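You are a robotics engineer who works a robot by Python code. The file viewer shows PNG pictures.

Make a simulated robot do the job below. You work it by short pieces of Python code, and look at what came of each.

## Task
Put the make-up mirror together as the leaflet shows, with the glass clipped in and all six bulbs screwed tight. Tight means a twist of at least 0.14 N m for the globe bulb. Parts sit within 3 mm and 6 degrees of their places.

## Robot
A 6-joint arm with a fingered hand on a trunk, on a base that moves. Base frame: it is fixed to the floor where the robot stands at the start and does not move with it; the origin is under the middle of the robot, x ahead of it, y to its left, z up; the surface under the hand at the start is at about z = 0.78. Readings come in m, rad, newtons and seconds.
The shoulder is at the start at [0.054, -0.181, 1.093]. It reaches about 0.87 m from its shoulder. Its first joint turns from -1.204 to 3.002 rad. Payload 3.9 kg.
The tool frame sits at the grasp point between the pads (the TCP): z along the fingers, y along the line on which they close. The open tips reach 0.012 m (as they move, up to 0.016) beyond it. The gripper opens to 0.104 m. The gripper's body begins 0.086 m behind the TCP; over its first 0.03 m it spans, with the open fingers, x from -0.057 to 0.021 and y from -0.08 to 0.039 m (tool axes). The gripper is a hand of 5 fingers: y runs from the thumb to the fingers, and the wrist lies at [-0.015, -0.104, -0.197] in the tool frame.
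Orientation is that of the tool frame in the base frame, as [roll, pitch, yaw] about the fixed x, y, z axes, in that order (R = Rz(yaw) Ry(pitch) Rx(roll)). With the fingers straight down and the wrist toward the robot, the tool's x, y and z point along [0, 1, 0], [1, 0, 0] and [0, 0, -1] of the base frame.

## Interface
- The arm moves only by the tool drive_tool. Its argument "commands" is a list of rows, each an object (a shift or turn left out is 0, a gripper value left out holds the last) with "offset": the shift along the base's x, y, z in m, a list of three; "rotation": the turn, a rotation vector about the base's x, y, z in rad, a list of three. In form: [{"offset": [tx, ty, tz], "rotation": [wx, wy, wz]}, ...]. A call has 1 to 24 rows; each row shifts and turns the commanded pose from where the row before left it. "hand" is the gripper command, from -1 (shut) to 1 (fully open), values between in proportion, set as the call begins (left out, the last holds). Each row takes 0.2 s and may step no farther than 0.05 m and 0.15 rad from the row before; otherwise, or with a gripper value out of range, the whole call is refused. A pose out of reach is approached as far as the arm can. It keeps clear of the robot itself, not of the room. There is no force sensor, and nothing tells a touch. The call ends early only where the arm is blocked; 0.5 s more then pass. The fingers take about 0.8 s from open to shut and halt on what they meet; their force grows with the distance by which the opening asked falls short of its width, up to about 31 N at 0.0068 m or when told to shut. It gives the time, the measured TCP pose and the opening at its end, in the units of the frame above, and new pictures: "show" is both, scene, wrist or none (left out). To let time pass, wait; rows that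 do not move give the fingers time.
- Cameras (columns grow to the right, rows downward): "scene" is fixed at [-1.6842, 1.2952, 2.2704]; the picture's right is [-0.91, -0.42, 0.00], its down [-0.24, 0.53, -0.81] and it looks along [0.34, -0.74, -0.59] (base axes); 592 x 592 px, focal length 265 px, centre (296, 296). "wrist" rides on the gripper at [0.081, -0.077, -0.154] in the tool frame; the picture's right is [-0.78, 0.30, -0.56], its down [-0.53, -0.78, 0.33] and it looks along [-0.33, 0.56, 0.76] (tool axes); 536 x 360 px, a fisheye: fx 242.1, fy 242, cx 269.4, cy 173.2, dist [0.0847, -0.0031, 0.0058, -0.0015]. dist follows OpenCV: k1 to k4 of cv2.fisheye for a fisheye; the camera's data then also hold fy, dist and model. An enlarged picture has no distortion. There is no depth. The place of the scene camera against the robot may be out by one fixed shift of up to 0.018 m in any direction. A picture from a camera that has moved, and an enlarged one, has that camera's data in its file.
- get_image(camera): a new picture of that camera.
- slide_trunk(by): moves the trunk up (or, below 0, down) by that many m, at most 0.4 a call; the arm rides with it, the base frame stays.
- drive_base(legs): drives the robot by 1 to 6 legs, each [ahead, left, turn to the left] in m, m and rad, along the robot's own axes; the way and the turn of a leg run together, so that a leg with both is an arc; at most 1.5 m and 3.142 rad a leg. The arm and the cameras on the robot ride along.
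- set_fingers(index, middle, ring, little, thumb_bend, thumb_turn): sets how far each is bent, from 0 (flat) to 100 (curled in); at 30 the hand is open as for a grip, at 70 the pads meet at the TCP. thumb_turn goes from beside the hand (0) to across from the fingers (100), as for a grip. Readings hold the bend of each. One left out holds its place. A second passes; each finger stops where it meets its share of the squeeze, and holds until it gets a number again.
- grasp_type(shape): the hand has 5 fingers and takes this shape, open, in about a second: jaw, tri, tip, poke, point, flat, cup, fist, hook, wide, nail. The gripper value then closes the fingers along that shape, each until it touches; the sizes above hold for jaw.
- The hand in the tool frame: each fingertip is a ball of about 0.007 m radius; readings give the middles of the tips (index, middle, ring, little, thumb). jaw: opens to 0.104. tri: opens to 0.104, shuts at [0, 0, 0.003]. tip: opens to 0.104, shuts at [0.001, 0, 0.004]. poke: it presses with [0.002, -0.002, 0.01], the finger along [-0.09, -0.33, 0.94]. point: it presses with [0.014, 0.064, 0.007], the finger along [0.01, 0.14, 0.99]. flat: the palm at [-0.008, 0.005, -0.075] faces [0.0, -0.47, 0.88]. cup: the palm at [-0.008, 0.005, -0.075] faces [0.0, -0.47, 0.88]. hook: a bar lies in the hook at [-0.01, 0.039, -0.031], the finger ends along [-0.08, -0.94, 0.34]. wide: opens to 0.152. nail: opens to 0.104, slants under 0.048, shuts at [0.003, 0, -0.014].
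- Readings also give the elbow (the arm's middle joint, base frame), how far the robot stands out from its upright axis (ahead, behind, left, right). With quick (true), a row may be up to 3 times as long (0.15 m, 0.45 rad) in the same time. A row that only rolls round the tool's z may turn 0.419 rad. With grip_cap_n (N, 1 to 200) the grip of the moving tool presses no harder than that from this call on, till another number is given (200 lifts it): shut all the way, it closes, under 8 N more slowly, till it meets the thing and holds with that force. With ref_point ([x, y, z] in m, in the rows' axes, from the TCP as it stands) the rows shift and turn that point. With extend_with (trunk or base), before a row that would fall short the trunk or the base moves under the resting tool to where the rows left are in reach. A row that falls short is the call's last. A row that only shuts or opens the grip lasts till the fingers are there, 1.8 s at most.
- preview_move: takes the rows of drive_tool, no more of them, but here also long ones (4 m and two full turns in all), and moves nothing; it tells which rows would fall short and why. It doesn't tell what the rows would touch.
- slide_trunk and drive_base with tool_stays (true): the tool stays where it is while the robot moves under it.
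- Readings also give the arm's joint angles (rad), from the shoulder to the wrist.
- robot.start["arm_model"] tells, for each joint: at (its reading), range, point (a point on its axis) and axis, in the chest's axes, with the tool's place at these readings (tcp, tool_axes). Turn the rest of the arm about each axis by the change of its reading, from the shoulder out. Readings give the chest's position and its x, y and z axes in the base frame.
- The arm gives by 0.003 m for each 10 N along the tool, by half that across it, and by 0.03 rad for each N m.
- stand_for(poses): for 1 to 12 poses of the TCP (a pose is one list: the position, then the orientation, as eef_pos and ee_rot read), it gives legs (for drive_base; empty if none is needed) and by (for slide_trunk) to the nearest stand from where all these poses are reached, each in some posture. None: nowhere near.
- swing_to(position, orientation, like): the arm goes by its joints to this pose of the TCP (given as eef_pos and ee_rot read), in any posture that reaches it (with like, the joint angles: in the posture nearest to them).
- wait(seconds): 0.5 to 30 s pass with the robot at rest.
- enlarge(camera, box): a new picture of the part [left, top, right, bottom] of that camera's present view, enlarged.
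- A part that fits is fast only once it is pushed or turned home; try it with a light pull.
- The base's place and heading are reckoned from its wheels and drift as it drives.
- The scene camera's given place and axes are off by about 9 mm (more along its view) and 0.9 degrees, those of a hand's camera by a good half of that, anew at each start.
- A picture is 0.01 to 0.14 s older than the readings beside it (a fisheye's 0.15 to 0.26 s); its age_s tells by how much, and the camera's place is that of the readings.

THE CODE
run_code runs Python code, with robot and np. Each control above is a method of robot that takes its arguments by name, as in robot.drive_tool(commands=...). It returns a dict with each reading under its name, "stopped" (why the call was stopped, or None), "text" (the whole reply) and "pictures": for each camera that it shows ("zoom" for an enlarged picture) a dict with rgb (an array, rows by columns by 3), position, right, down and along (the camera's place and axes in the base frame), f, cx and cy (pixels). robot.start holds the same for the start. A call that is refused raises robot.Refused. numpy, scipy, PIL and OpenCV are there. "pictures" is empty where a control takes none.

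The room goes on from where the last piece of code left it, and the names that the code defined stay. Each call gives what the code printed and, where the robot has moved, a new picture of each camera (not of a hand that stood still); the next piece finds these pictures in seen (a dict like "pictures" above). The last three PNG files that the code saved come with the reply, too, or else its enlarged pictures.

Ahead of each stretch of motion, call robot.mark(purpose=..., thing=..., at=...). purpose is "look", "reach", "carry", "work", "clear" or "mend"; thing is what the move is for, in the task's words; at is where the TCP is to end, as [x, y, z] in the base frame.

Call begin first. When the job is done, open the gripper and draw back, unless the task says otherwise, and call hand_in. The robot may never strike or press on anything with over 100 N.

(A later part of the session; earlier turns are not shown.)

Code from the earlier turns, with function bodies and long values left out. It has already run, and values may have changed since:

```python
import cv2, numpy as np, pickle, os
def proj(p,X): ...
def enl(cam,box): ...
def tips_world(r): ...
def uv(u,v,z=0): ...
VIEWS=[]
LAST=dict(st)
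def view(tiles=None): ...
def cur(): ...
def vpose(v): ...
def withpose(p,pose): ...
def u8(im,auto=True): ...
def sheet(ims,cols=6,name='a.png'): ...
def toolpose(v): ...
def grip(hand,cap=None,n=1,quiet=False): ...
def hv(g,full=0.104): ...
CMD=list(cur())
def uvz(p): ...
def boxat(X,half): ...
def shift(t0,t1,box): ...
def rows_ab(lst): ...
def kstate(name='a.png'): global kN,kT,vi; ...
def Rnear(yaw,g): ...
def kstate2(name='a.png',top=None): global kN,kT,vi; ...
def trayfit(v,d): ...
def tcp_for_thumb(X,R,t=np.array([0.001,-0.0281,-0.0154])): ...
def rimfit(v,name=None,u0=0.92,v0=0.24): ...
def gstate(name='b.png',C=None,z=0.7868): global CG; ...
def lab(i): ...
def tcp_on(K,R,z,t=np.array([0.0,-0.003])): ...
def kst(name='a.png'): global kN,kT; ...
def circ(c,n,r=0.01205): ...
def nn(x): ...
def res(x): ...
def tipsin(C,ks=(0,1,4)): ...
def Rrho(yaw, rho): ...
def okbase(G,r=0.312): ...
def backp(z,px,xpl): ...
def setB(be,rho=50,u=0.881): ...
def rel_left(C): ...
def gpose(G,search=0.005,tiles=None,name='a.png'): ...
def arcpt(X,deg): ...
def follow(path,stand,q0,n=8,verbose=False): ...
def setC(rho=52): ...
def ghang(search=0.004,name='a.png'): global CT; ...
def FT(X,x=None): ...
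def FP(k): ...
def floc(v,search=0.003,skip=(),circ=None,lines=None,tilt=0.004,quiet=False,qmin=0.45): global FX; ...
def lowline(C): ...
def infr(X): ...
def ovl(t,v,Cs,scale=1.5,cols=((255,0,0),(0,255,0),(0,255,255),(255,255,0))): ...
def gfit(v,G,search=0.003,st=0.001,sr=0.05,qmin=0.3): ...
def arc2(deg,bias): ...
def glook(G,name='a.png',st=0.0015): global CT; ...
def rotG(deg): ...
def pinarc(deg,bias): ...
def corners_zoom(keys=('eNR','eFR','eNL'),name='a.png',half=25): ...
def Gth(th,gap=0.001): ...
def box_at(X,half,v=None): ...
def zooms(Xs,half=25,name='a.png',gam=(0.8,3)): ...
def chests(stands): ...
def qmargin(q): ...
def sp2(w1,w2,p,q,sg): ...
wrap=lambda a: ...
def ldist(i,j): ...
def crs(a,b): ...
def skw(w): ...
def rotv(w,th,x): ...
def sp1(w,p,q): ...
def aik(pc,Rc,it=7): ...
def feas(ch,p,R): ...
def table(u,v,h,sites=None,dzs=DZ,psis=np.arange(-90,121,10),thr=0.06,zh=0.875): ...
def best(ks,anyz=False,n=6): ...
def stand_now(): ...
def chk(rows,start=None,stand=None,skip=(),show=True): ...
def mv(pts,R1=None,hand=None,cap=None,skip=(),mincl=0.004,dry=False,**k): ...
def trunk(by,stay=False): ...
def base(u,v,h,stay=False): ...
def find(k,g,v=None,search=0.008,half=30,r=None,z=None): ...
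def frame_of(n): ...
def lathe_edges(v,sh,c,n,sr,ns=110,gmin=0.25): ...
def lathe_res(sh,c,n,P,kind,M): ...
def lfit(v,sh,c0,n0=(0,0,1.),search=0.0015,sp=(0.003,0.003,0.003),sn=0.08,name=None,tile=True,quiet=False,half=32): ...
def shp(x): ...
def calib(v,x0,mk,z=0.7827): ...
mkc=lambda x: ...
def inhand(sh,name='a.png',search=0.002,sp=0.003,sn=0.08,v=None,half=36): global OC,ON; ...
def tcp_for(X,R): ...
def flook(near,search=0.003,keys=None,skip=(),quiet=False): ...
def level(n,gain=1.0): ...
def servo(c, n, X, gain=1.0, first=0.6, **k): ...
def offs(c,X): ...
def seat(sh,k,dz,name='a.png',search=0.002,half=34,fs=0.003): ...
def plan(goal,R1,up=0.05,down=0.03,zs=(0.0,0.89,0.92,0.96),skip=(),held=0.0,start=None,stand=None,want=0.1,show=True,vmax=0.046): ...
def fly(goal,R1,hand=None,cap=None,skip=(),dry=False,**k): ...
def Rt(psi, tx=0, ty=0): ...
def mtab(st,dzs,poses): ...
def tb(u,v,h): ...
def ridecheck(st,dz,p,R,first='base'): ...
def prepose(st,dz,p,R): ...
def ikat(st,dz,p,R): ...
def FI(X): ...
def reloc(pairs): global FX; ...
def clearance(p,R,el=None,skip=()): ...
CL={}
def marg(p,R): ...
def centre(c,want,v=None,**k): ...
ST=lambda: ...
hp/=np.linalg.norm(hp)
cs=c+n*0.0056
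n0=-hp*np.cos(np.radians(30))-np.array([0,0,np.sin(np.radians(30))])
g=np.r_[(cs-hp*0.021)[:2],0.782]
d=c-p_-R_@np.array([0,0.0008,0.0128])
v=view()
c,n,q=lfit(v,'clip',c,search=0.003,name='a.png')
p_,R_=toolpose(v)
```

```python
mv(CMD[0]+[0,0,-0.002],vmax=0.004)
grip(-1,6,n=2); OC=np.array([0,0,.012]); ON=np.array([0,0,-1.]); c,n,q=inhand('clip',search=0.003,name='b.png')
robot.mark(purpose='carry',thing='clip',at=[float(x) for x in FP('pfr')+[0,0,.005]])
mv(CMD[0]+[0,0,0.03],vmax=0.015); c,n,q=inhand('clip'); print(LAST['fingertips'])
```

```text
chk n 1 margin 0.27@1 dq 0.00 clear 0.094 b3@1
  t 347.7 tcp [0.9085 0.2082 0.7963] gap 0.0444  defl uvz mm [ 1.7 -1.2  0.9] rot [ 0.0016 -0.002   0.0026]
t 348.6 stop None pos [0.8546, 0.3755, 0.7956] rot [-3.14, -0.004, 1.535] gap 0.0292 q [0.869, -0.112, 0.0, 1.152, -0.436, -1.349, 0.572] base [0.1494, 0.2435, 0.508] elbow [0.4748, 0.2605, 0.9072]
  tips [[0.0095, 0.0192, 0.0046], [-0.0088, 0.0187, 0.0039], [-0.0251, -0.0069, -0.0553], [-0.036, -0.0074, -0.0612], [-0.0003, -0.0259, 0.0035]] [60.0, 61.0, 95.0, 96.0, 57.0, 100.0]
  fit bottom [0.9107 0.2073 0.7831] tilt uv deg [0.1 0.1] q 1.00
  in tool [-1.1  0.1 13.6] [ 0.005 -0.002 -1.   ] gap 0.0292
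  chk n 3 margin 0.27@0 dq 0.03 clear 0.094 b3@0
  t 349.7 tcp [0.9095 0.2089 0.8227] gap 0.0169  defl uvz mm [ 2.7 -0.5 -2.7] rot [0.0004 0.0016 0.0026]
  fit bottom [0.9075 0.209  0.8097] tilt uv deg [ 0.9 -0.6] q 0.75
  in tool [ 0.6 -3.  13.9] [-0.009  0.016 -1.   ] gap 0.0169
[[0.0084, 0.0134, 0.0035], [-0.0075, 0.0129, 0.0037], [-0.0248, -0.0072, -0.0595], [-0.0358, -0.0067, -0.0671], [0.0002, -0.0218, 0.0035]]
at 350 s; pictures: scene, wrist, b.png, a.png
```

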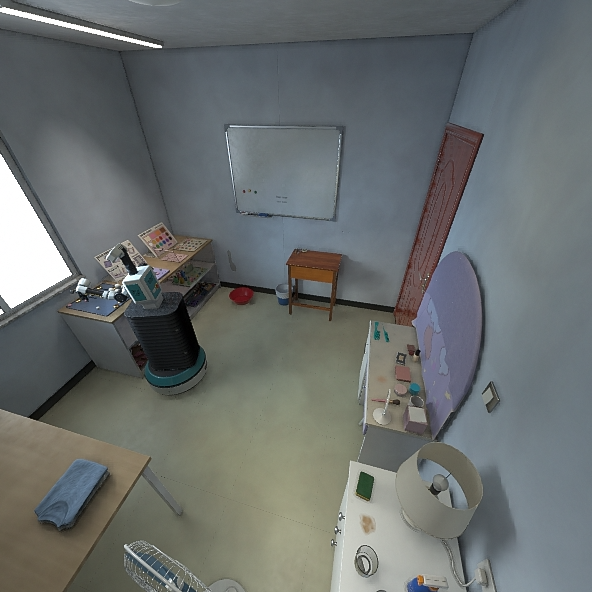

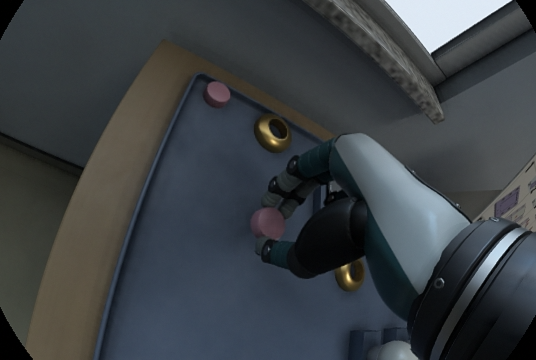

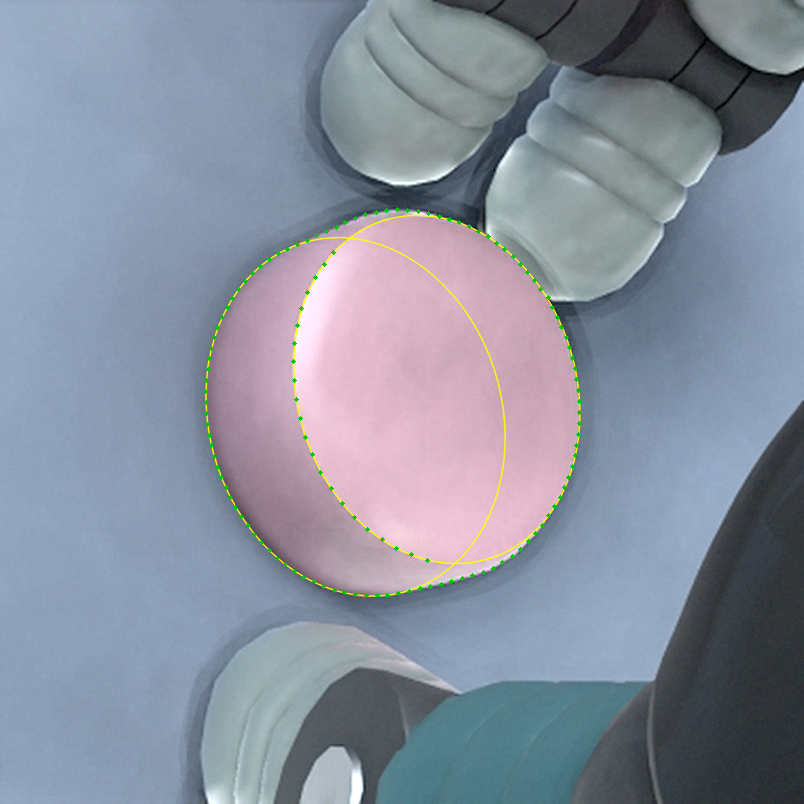

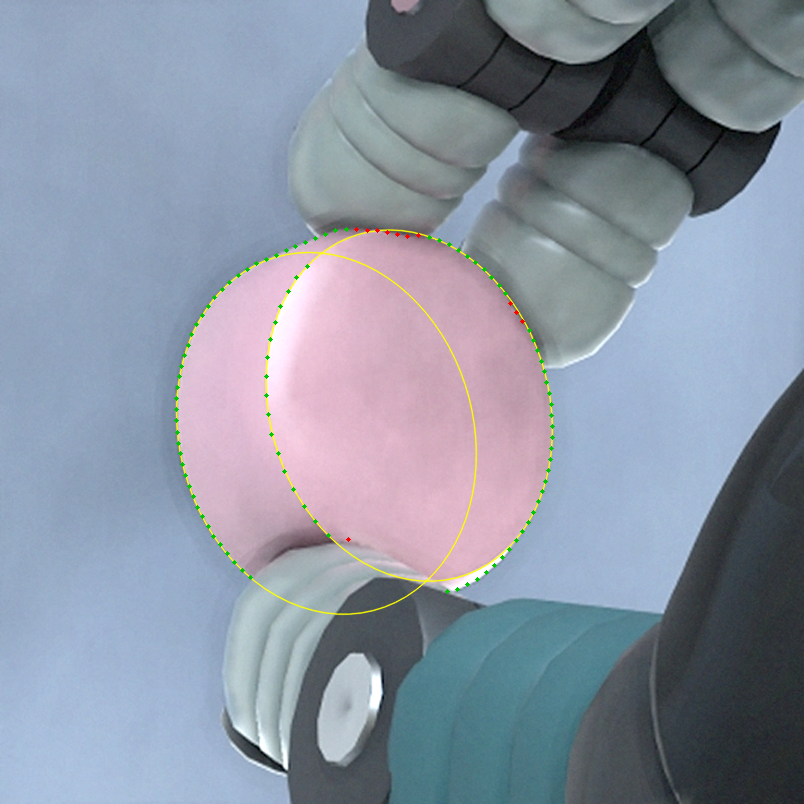

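```python
mv([CMD[0]+uv(0,-0.01,0.03),uv(0.905,0.16,0.875)],Rt(-18),vmax=0.016); c,n,q=inhand('clip'); print(LAST['fingertips'],LAST['bend'])
```

```text
chk n 6 margin 0.28@0 dq 0.04 clear 0.088 b3@6
  t 351.3 tcp [0.9078 0.159  0.8729] gap 0.0167  defl uvz mm [ 2.8 -1.  -2.1] rot [-0.0002 -0.0006  0.0019]
  fit bottom [0.9053 0.1608 0.8584] tilt uv deg [-0.1 -1.1] q 0.75
  in tool [ 0.8 -3.8 13.6] [-0.019  0.002 -1.   ] gap 0.0167
[[0.0084, 0.0134, 0.0035], [-0.0075, 0.0129, 0.0037], [-0.0245, -0.005, -0.0649], [-0.0367, -0.0043, -0.0715], [-0.0003, -0.0233, 0.0038]] [65.0, 65.0, 100.0, 100.0, 60.0, 100.0]
at 351 s; pictures: scene, wrist, a.png
```

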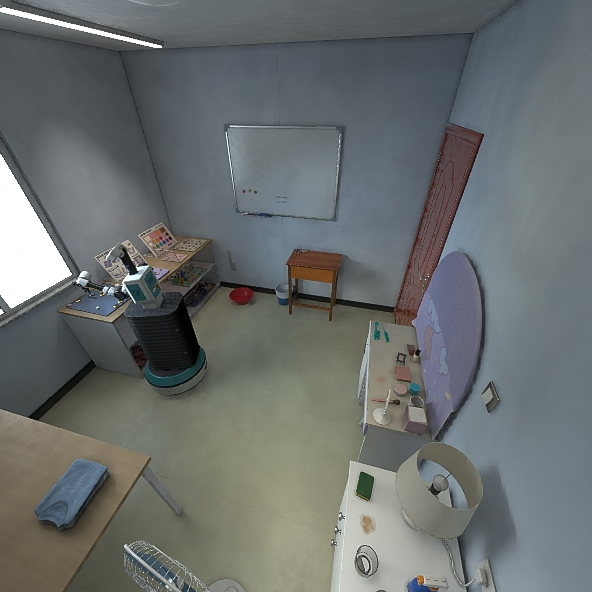

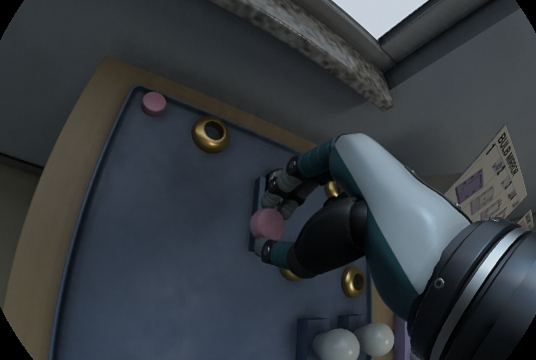

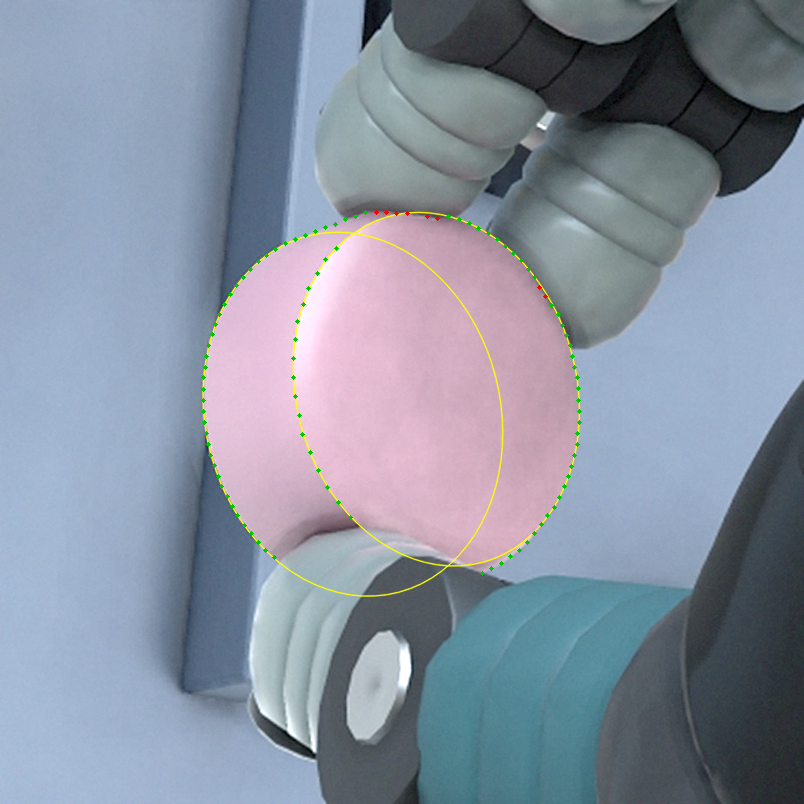

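```python
R=Rt(-45); G=tcp_for(FP('pfr')+[0,0,.018],R)
mv([uv(0.875,-0.06,0.885),uv(0.84,-0.2,0.875),G+[0,0,0.02],G],R,vmax=0.04,blend=0.05,rot_span=(0,0.7))
v=flook(FP('pfr'),search=.004); c,n,q=inhand('clip',v=v)
```

```text
chk n 16 margin 0.29@6 dq 0.12 clear 0.036 b3@4
  t 355.0 tcp [ 0.8383 -0.3699  0.8388] gap 0.0155  defl uvz mm [ 3.6 -1.6 -3.5] rot [-0.0032 -0.0018  0.0031]
frame ['sLf', 'sRm', 'oFRoFL'] rms 0.25 shift uvz mm [-20.4 -29.3  -0.5] rot deg [-0.06 -0.   -1.93]
  fit bottom [ 0.8367 -0.3701  0.8255] tilt uv deg [-0.6  1.5] q 0.69
  in tool [ 0.9 -2.9 14.8] [ 0.008 -0.024 -1.   ] gap 0.0155
at 355 s; pictures: scene, wrist, a.png
```

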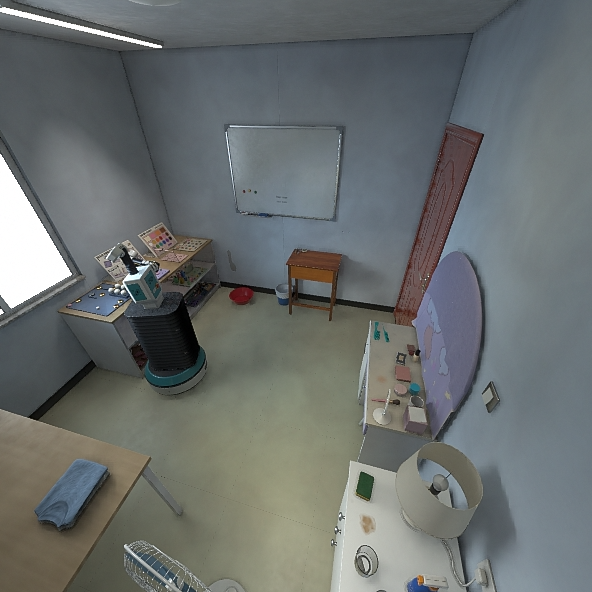

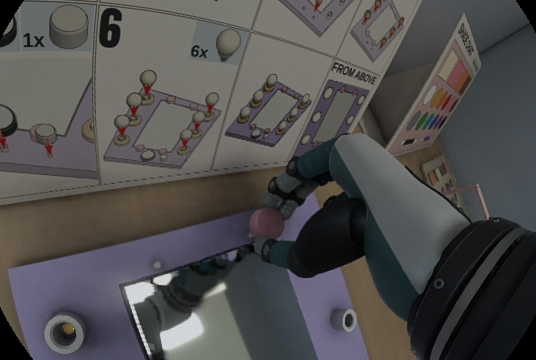

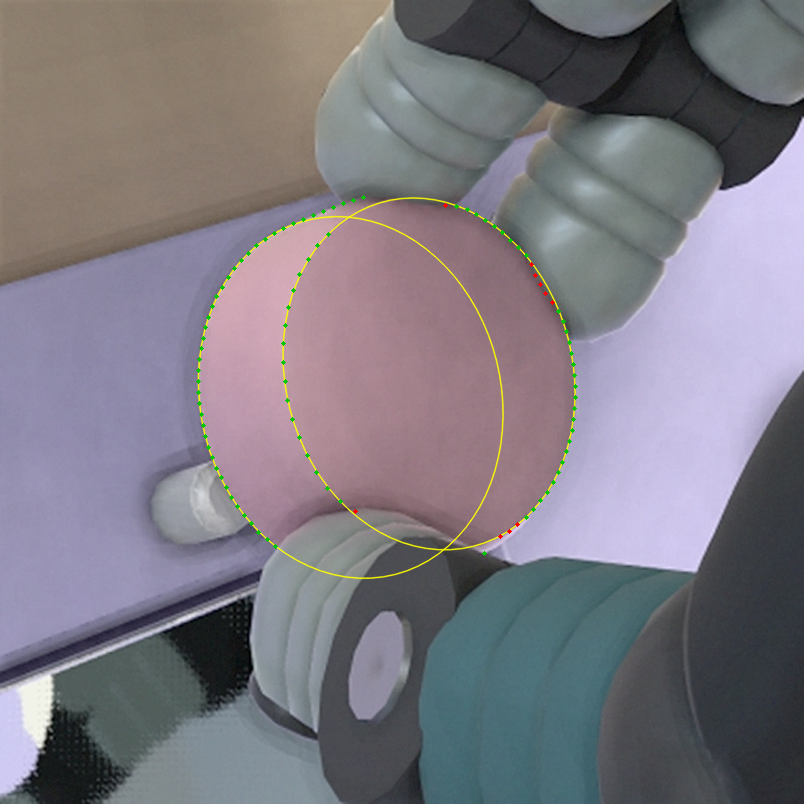

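```python
def pegshow(ks,v=None,name='b.png',r=0.00275,h=0.0073,half=12):
    v=v or VIEWS[-1]; ims=[]
    for k in ks:
        z=withpose(enl('wrist',box_at(FP(k)-[0,0,h/2],half,v)),vpose(v)); im=u8(z['rgb'].astype(float)**0.8*3); A=np.linspace(0,2*np.pi,60); D=np.c_[np.cos(A),np.sin(A),0*A]
        for zz,rr in((0,r*0.75),(-h,r)): cv2.polylines(im,[np.round((proj(z,FP(k)+[0,0,zz]+D*rr)-0.5)*16).astype(np.int32)],False,(255,0,0),1,cv2.LINE_AA,4)
        ims.append(im)
    sheet(ims,cols=3,name=name)
pegshow(['pfr','pfl']); print(uvz(FP('pfr')),uvz(c))
```

```text
[ 0.832  -0.3648  0.8102] [ 0.8367 -0.3701  0.8255]
at 355 s; pictures: b.png
```

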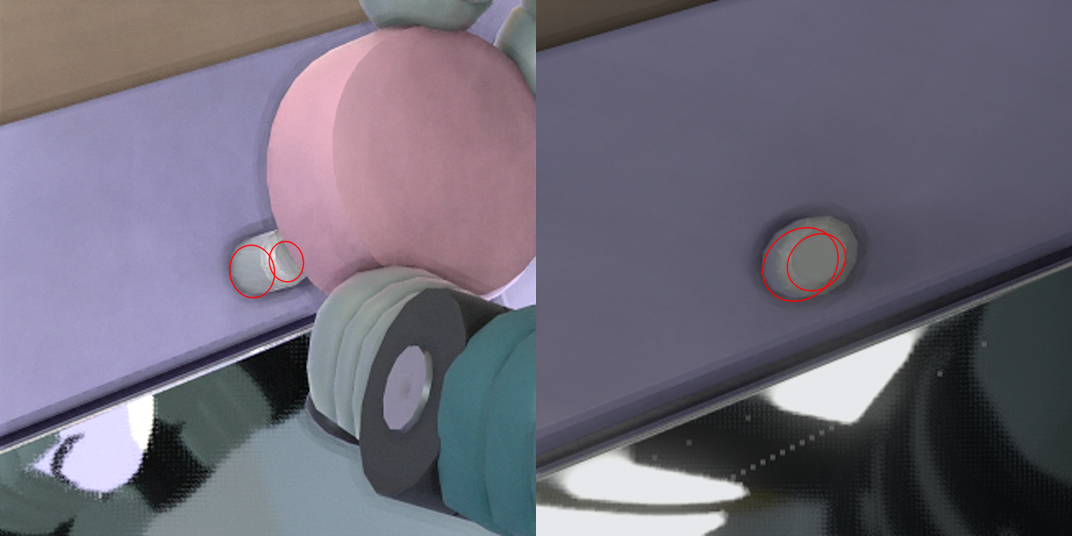

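```python
servo(c,n,FP('pfr')+uv(0.0003,-0.0002,.003),vmax=0.01)
v=flook(FP('pfr'),search=.002); c,n,q=inhand('clip',v=v); d=c-FP('pfr'); print('err',(uvz(d)*1000).round(2))
```

```text
chk n 2 margin 0.35@1 dq 0.03 clear 0.051 leaflet@2
  t 356.6 tcp [ 0.8326 -0.3633  0.8287] gap 0.016  defl uvz mm [ 2.1  0.3 -1.2] rot [-0.0005 -0.0023  0.0002]
frame ['sLf', 'sRm', 'pfl', 'oNRoFR', 'oFRoFL'] rms 1.09 shift uvz mm [-20.8 -28.5  -0.8] rot deg [-0.08 -0.07 -1.94]
  fit bottom [ 0.8305 -0.3637  0.813 ] tilt uv deg [0.8 0.8] q 0.72
  in tool [ 0.2 -3.2 14.4] [ 0.031 -0.025 -0.999] gap 0.016
err [-1.16  0.38  2.87]
at 357 s; pictures: scene, wrist, a.png
```

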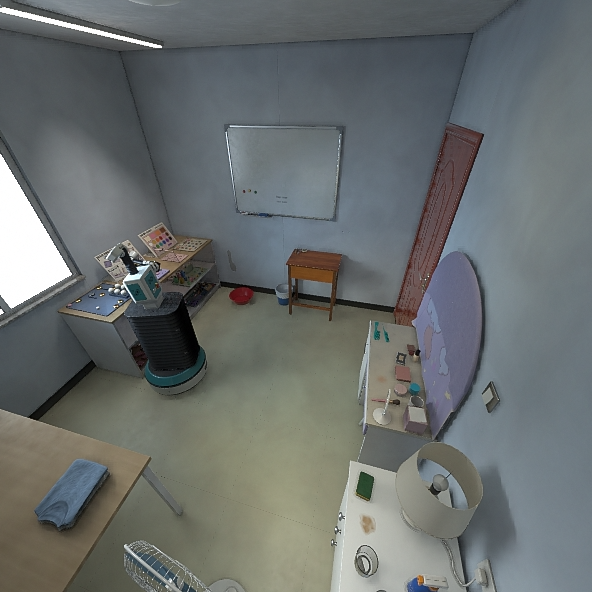

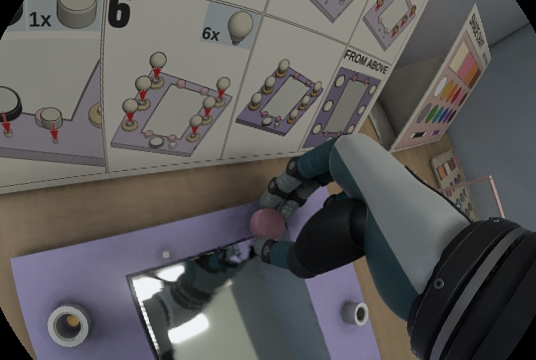

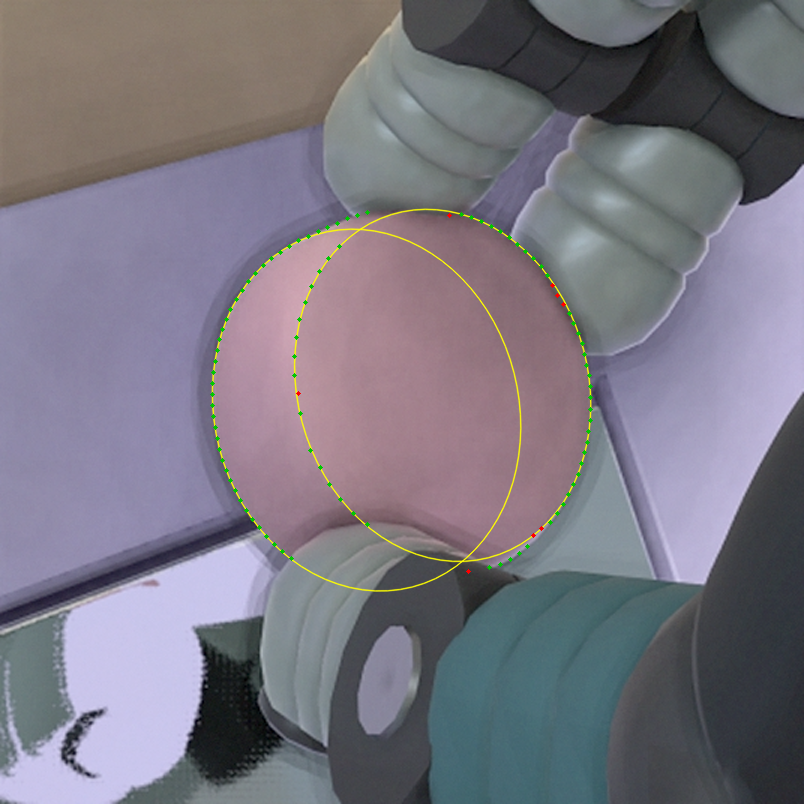

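```python
robot.mark(purpose='work',thing='clip',at=[float(x) for x in CMD[0]-[0,0,.012]])
mv([CMD[0]+uv(0.0014,-0.0006,-0.001),CMD[0]+uv(0.0014,-0.0006,-0.0125)],vmax=0.004,blend=0.001)
c,n,q=seat('clip','pfr',0.0073); p_,R_=toolpose(VIEWS[-1]); print(((c-p_)@R_*1000).round(1),LAST['fingertips'])
```

```text
chk n 5 margin 0.36@0 dq 0.01 clear 0.044 leaflet@5
  t 358.1 tcp [ 0.8335 -0.3647  0.8175] gap 0.0157  defl uvz mm [ 1.6 -0.5  0.1] rot [-0.0033 -0.0023  0.0002]
frame ['sLf', 'sRm', 'oFRoFL'] rms 0.25 shift uvz mm [-20.  -28.8   0.1] rot deg [-0.04 -0.04 -1.96]
  fit bottom [ 0.8327 -0.3652  0.8031] tilt uv deg [-0.7  0.6] q 0.73
  seat: du 0.25 dv -0.80 dz -0.49 mm, tilt 0.9 deg
[ 0.5 -2.3 14.2] [[0.01, 0.0146, 0.0048], [-0.0079, 0.0141, 0.0048], [-0.025, -0.0047, -0.0628], [-0.0356, -0.0064, -0.069], [-0.0008, -0.0226, 0.0027]]
at 358 s; pictures: scene, wrist, a.png
```

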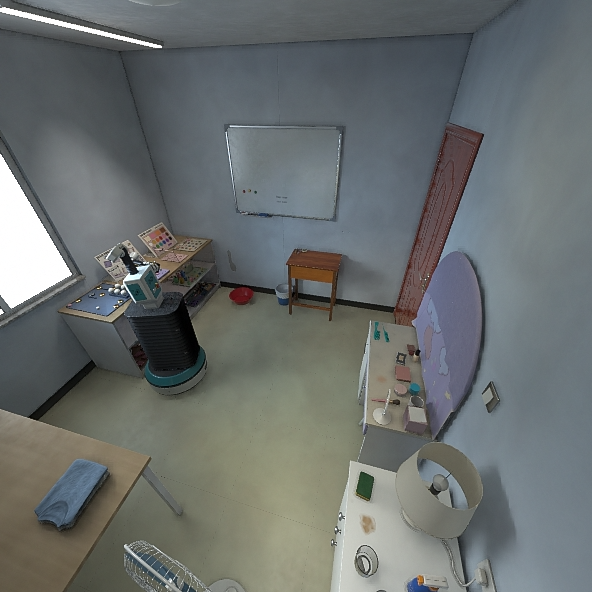

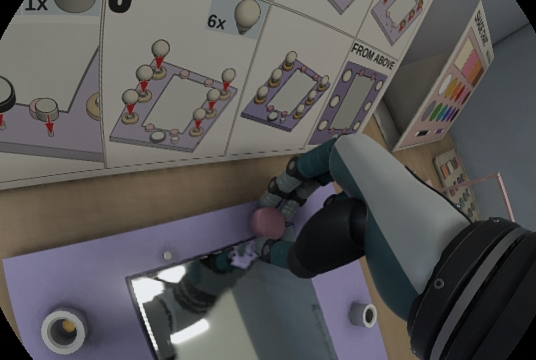

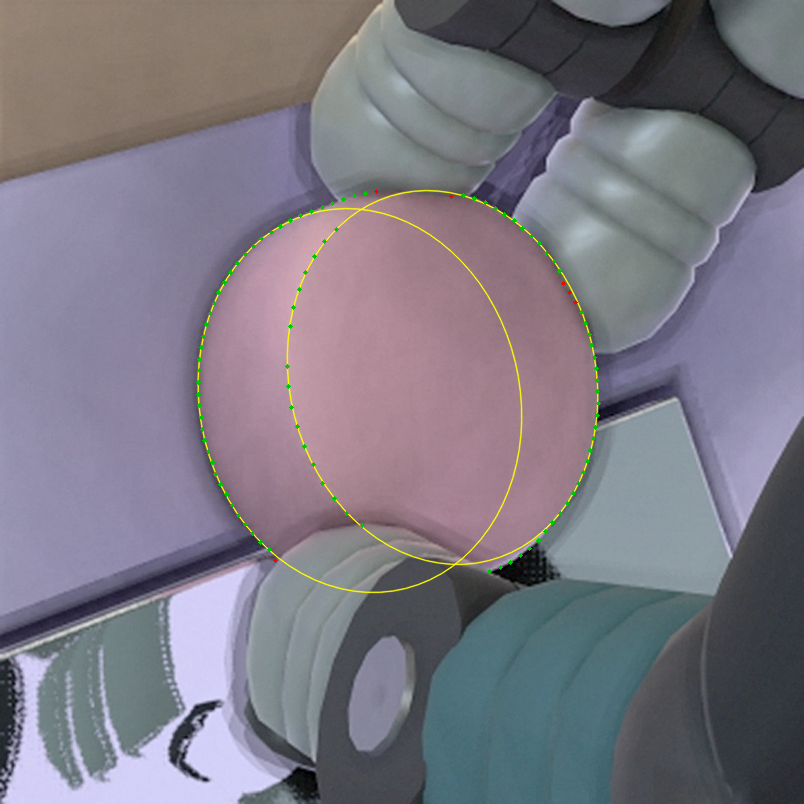

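```python
def press_home(c,top=0.01115,gap=0.034,push=0.0148):
    p_,R_=toolpose(VIEWS[-1]); d=c+[0,0,top+0.017]-p_+R_@np.array([0,0.001,0])
    grip(hv(gap),12,quiet=True); mv([CMD[0]+[0,0,d[2]*0.8],CMD[0]+d],vmax=0.012,blend=0.002); z0=cur()[0][2]-CMD[0][2]
    grip(-1,12,quiet=True); mv(CMD[0]-[0,0,push],vmax=0.005); print('  force about %.0f N'%((cur()[0][2]-CMD[0][2]-z0)*3300))
press_home(c); view(); zooms([FP('pfr')+[0,0,.003]],half=34); print(LAST['fingertips'])
```

```text
chk n 2 margin 0.36@2 dq 0.02 clear 0.045 leaflet@0
  t 360.3 tcp [ 0.8329 -0.3624  0.8291] gap 0.0339  defl uvz mm [ 1.8  0.2 -2.3] rot [-0.0019 -0.0009  0.0002]
  chk n 5 margin 0.36@0 dq 0.01 clear 0.045 leaflet@5
  t 363.3 tcp [ 0.835  -0.3626  0.8271] gap 0.0  defl uvz mm [ 3.9  0.  10.5] rot [-0.0089 -0.0151  0.001 ]
  force about 42 N
[[0.0094, 0.0022, 0.0041], [-0.0093, 0.0042, 0.003], [-0.0259, -0.0048, -0.0649], [-0.0378, -0.0062, -0.0701], [-0.0009, -0.0033, 0.0019]]
at 363 s; pictures: scene, wrist, a.png
```

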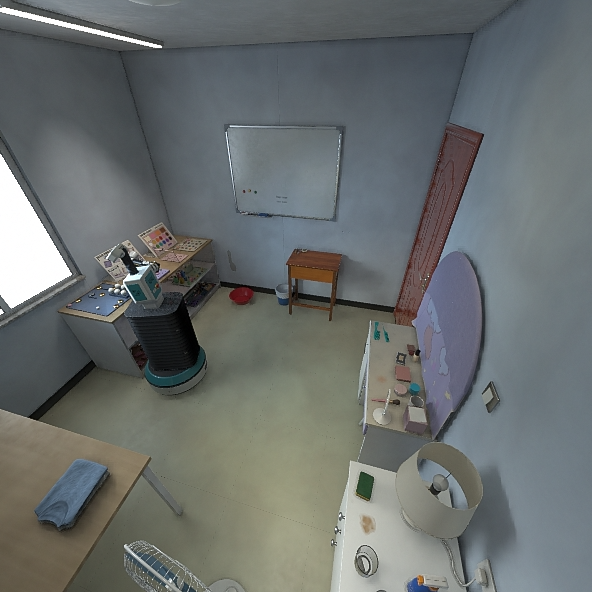

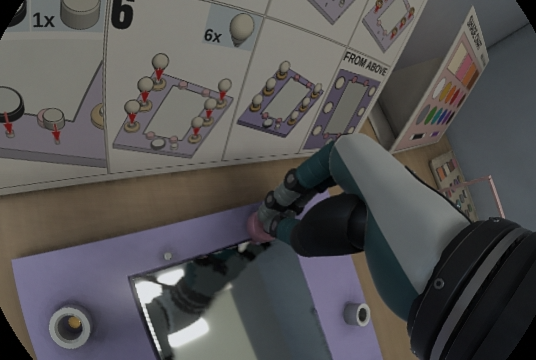

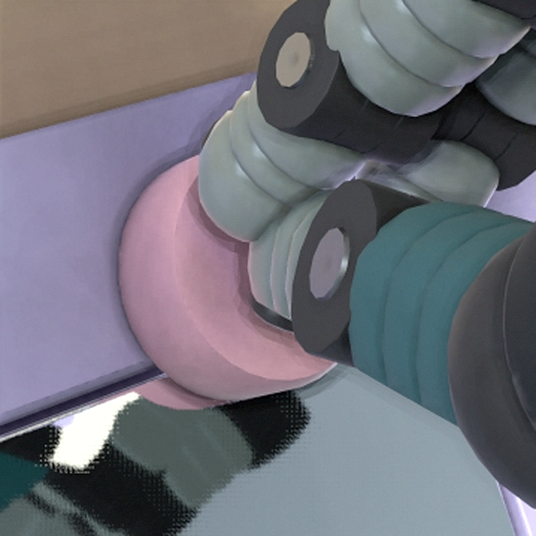

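```python
robot.mark(purpose='clear',thing='clip',at=[float(x) for x in CMD[0]+[0,0,.05]])
mv(CMD[0]+[0,0,0.05],vmax=0.025); seat('clip','pfr',0.0073,name='b.png')
Rd=Rt(9,21,0); c=CL['cA']; off=Rd@np.array([0,-0.001,0.006]); T=np.array([c[0]-off[0],c[1]-off[1],0.8125])+uv(-0.002,0,0); print(marg(T-[0,0,.009],Rd))
robot.mark(purpose='reach',thing='clip',at=[float(T[0]),float(T[1]),0.804])
mv([uv(0.85,-0.2,0.885),uv(0.9,0.0,0.885),T+uv(-0.03,-0.01,0.035),T],Rd,cap=8,vmax=0.046,blend=0.05,rot_span=(0.1,0.9))
v=view(); c,n,q=lfit(v,'clip',c,search=0.003,name='a.png'); print([uvz(x-c).round(4) for x in tips_world(LAST)[[0,1,4]]])
```

```text
chk n 3 margin 0.31@3 dq 0.04 clear 0.045 leaflet@0
  t 364.4 tcp [ 0.8334 -0.3642  0.8663] gap 0.0  defl uvz mm [ 2.3 -1.6 -0.3] rot [-0.0019 -0.0009  0.0002]
frame ['sLf', 'sRm', 'oNRoFR', 'oFRoFL'] rms 0.32 shift uvz mm [-19.6 -29.8   0.5] rot deg [ 0.05 -0.05 -1.89]
  fit bottom [ 0.8332 -0.3667  0.8032] tilt uv deg [0.1 0.3] q 0.96
  seat: du 0.32 dv -1.44 dz -0.67 mm, tilt 0.4 deg
0.01
  chk n 17 margin 0.04@17 dq 0.30 clear 0.026 sill@17
  t 370.4 tcp [1.0358 0.2732 0.8105] gap 0.0  defl uvz mm [ 2.6 -1.  -2. ] rot [-0.0051 -0.0059 -0.0014]
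  fit bottom [1.0349 0.2744 0.7832] tilt uv deg [-0.4  0.2] q 0.76
[array([0.0036, 0.0071, 0.0248]), array([ 0.0077, -0.0088,  0.0259]), array([-0.0001, -0.0016,  0.0249])]
at 371 s; pictures: scene, wrist, b.png, a.png
```

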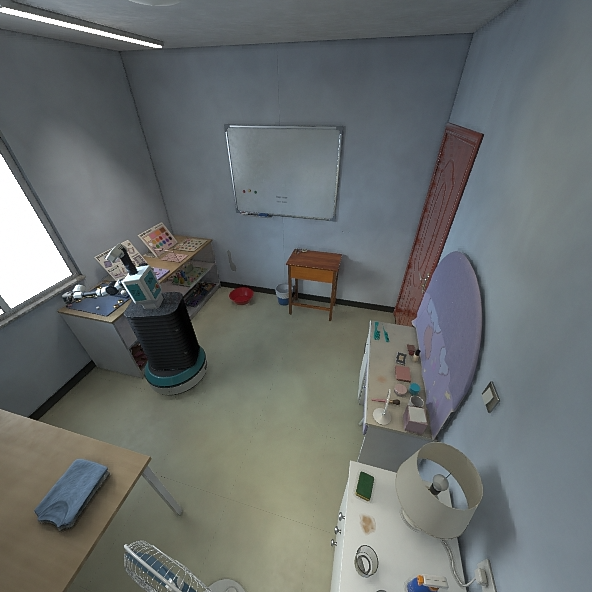

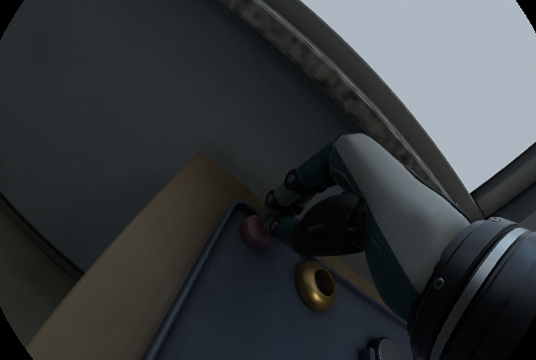

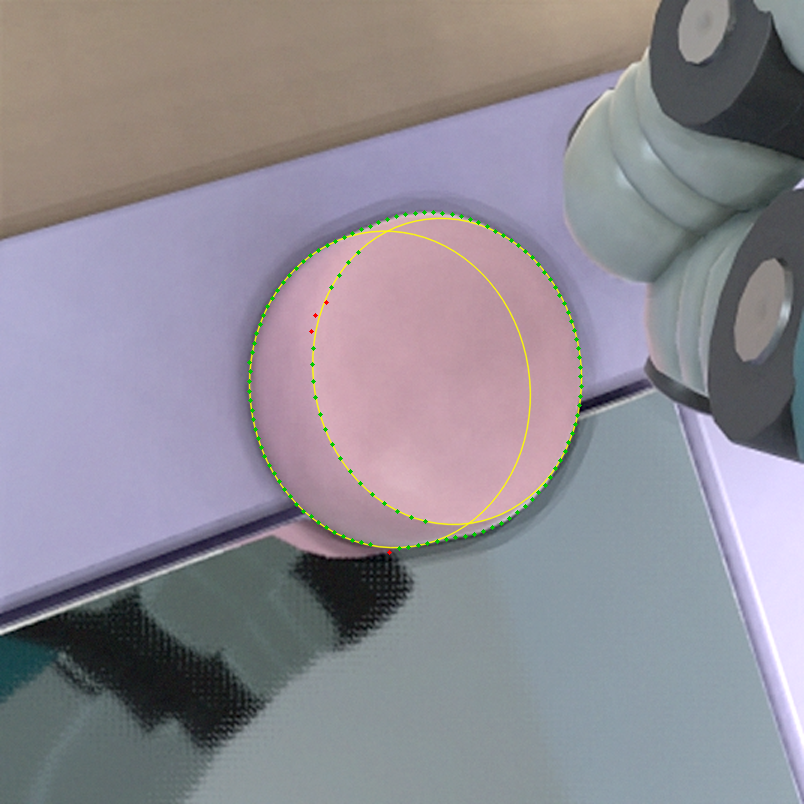

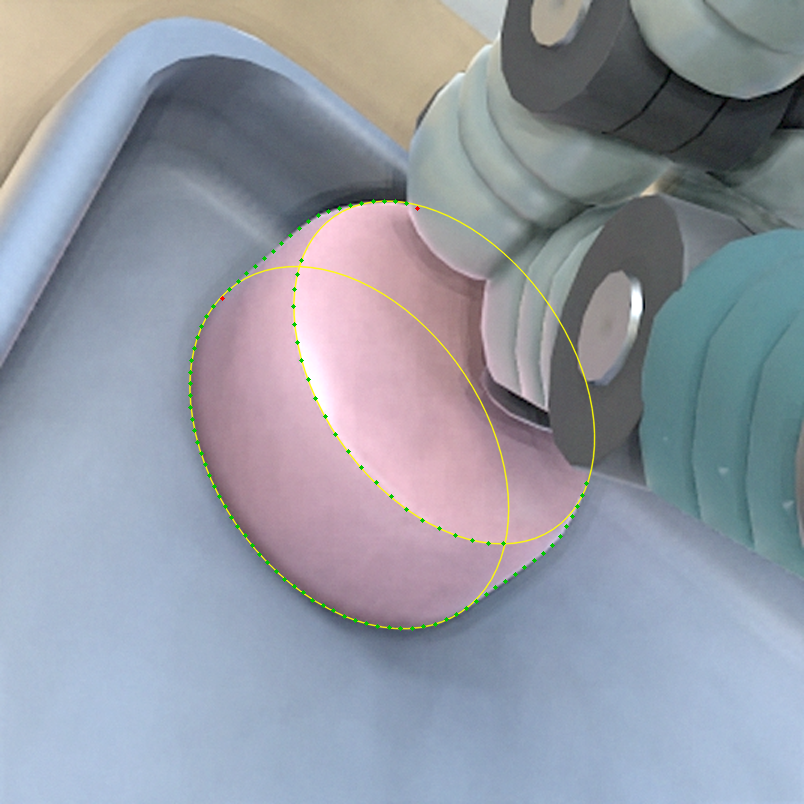

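```python
robot.mark(purpose='work',thing='clip',at=[float(x) for x in uv(0.965,0.25,0.804)])
mv([CMD[0]+uv(-0.002,0.0005,-0.0065),CMD[0]+uv(-0.07,-0.018,-0.0065)],vmax=0.007,blend=0.002)
v=view(); g=c+uv(-0.066,-0.018,0); c,n,q=lfit(v,'clip',g,search=0.005,name='a.png',half=45); print([uvz(x-c).round(4) for x in tips_world(LAST)[[0,1,4]]])
```

```text
chk n 13 margin 0.04@1 dq 0.10 clear 0.026 sill@0
  t 374.0 tcp [0.9668 0.2542 0.8074] gap 0.0  defl uvz mm [ 3.5 -2.   1.4] rot [-0.0025 -0.0096 -0.0014]
  fit bottom [0.9675 0.2562 0.7847] tilt uv deg [-0.4  0.4] q 0.70
[array([0.0029, 0.0075, 0.0198]), array([ 0.0063, -0.0106,  0.0205]), array([-0.0005, -0.0018,  0.0225])]
at 374 s; pictures: scene, wrist, a.png
```

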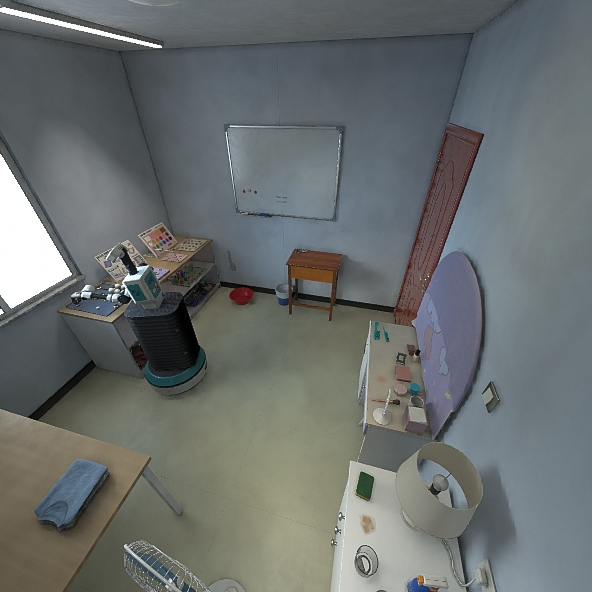

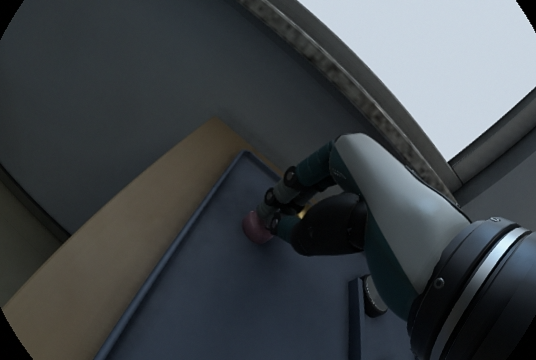

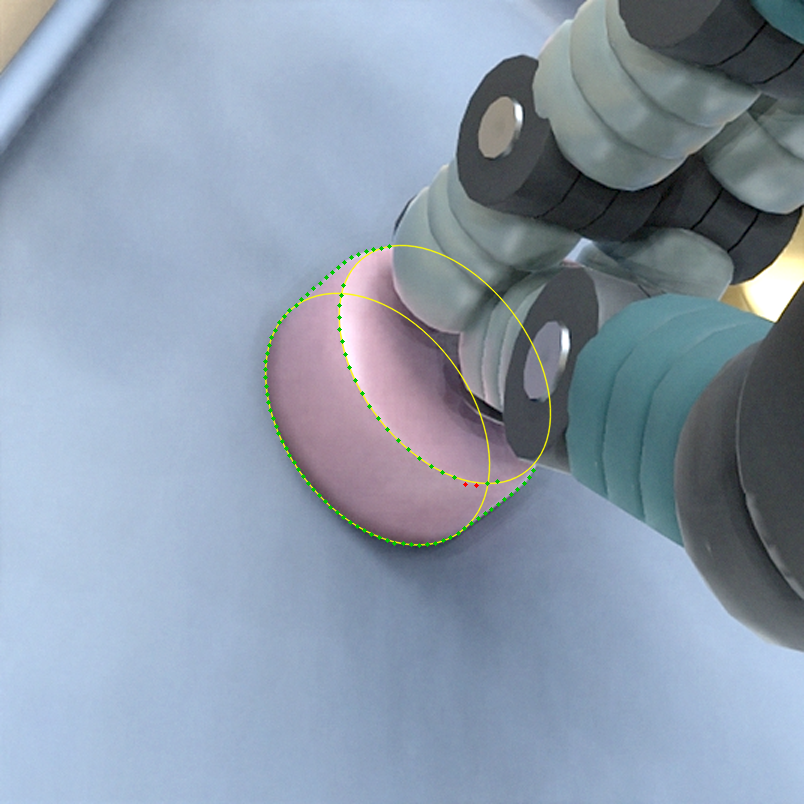

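```python
robot.mark(purpose='reach',thing='clip',at=[float(x) for x in c+[0,0,0.012]])
Rp=Rt(2,0); e=uv(-0.002,0.001,0.002); c0=np.r_[c[:2],0.7827]
mv(CMD[0]+[0,0,0.012],vmax=0.012)
mv([c0+e+[0,0,0.034],c0+e+[0,0,0.017]],Rp,hand=hv(0.04),cap=10,vmax=0.008,blend=0.004,rot_span=(0,0.5))
v=view(); c,n,q=lfit(v,'clip',c0,search=0.004,name='a.png'); p_,R_=toolpose(v); print(((c-p_)@R_*1000).round(1),LAST['fingertips'])
```

```text
chk n 2 margin 0.25@0 dq 0.02 clear 0.082 b3@0
  t 375.5 tcp [0.9668 0.2559 0.8157] gap 0.0  defl uvz mm [ 3.5 -0.4 -2.3] rot [-0.0033 -0.0046 -0.0004]
  chk n 8 margin 0.20@8 dq 0.15 clear 0.061 sill@4
  t 377.5 tcp [0.97   0.2557 0.7992] gap 0.0396  defl uvz mm [ 4.4 -1.5 -2.5] rot [-0.001  -0.0006  0.0018]
  fit bottom [0.9682 0.2571 0.7822] tilt uv deg [-0.1  0.3] q 1.00
[ 2.2 -1.9 18.4] [[0.0089, 0.0277, 0.0046], [-0.0085, 0.0263, 0.0041], [-0.0244, -0.0073, -0.0561], [-0.0368, -0.0078, -0.0619], [0.0001, -0.0276, 0.0032]]
at 378 s; pictures: scene, wrist, a.png
```

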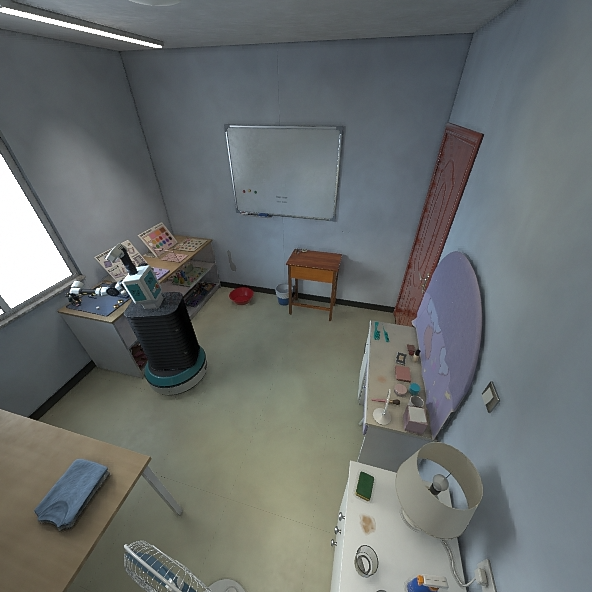

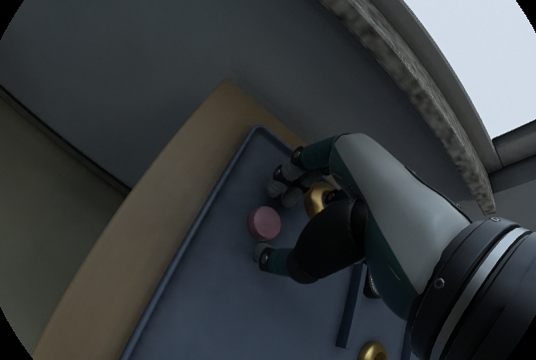

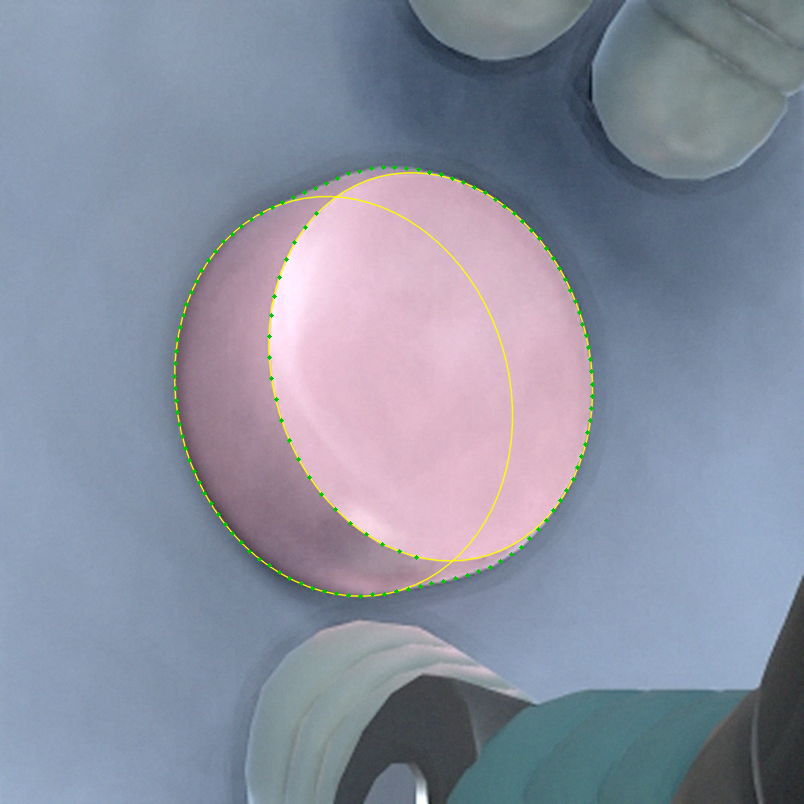

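```python
centre(c,[0,0.0015,0.0128])
v=view(); c,n,q=lfit(v,'clip',c,search=0.003); p_,R_=toolpose(v); print(((c-p_)@R_*1000).round(1))
grip(hv(0.0195),9,n=2); OC=np.array([0,0.001,.0132]); ON=np.array([0,0,-1.]); c,n,q=inhand('clip',search=0.003)
```

```text
chk n 2 margin 0.20@0 dq 0.01 clear 0.065 sill@0
  t 378.2 tcp [0.9658 0.2594 0.7963] gap 0.0396  defl uvz mm [3.7 0.2 0.3] rot [-0.0019 -0.0037  0.0008]
  fit bottom [0.9672 0.2569 0.7823] tilt uv deg [-0.2  0. ] q 1.00
[-0.6 -0.5 13.3]
t 379.1 stop None pos [0.8988, 0.4363, 0.796] rot [-3.141, 0.001, 1.798] gap 0.0244 q [1.114, -0.103, 0.0, 0.71, -0.3, -1.094, 0.403] base [0.1494, 0.2435, 0.508] elbow [0.5153, 0.281, 0.9716]
  tips [[0.0072, 0.0178, 0.004], [-0.0089, 0.0168, 0.0047], [-0.0248, -0.0076, -0.0566], [-0.0362, -0.0083, -0.0639], [0.0001, -0.019, 0.0024]] [61.0, 62.0, 96.0, 97.0, 60.0, 100.0]
  fit bottom [0.966  0.2585 0.7821] tilt uv deg [-0.   0.1] q 0.83
  in tool [-0.6 -0.1 13.8] [ 0.003  0.001 -1.   ] gap 0.0244
at 379 s; pictures: scene, wrist, a.png
```

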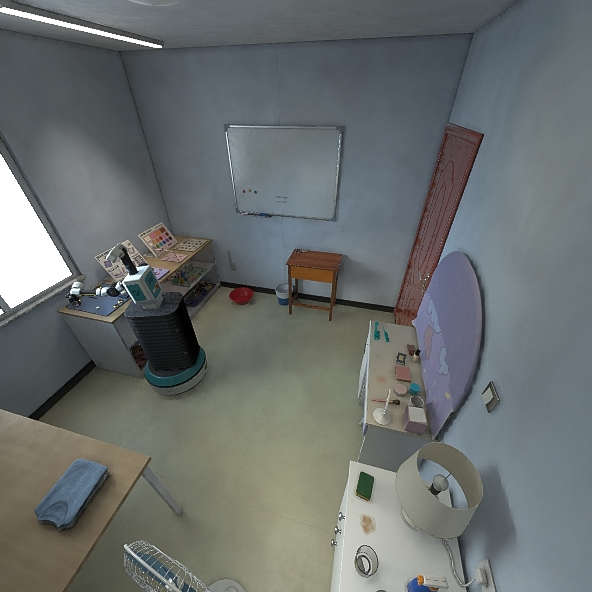

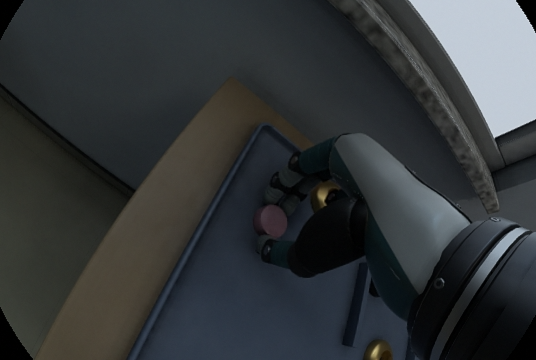

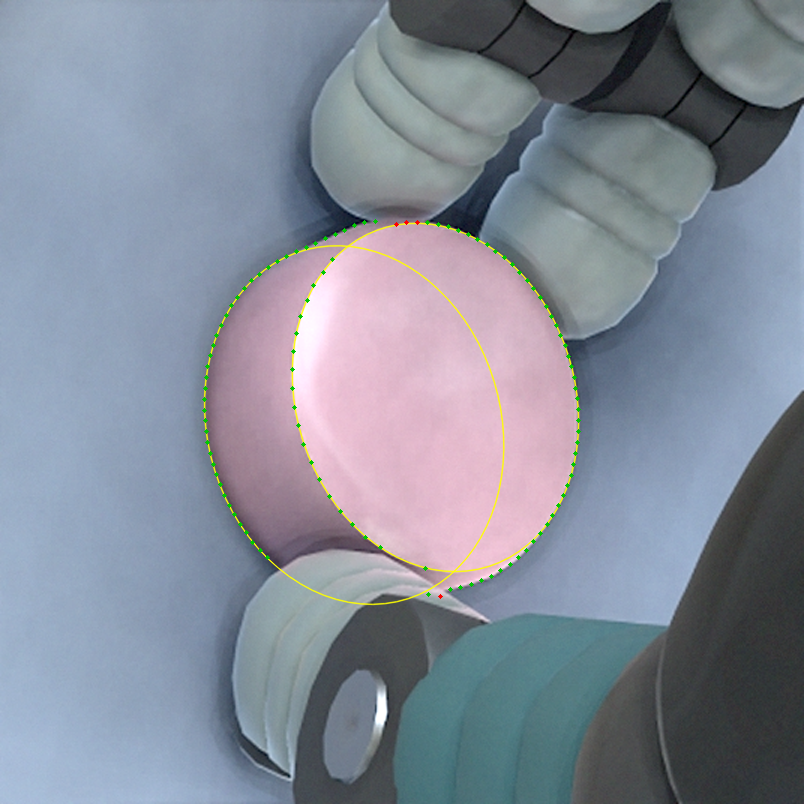

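```python
robot.mark(purpose='carry',thing='clip',at=[float(x) for x in FP('pfl')+[0,0,.005]])
mv([CMD[0]+[0,0,0.035],uv(0.925,0.19,0.865)],Rt(-12),vmax=0.02,rot_span=(0.2,1)); c,n,q=inhand('clip'); print(LAST['fingertips'],LAST['bend'])
```

```text
chk n 8 margin 0.21@0 dq 0.09 clear 0.061 sill@2
  t 381.2 tcp [0.9271 0.1905 0.8638] gap 0.0237  defl uvz mm [ 2.1  0.5 -1.2] rot [ 0.0005 -0.0027  0.0091]
  fit bottom [0.9295 0.1882 0.8519] tilt uv deg [-3.7  1.3] q 0.79
  in tool [ 0.1  0.9 12.5] [ 0.009 -0.066 -0.998] gap 0.0237
[[0.0082, 0.0181, 0.0023], [-0.0089, 0.0172, 0.0033], [-0.0243, -0.0056, -0.0652], [-0.0366, -0.0062, -0.0705], [0.0, -0.0192, 0.0029]] [62.0, 63.0, 100.0, 100.0, 61.0, 100.0]
at 381 s; pictures: scene, wrist, a.png
```

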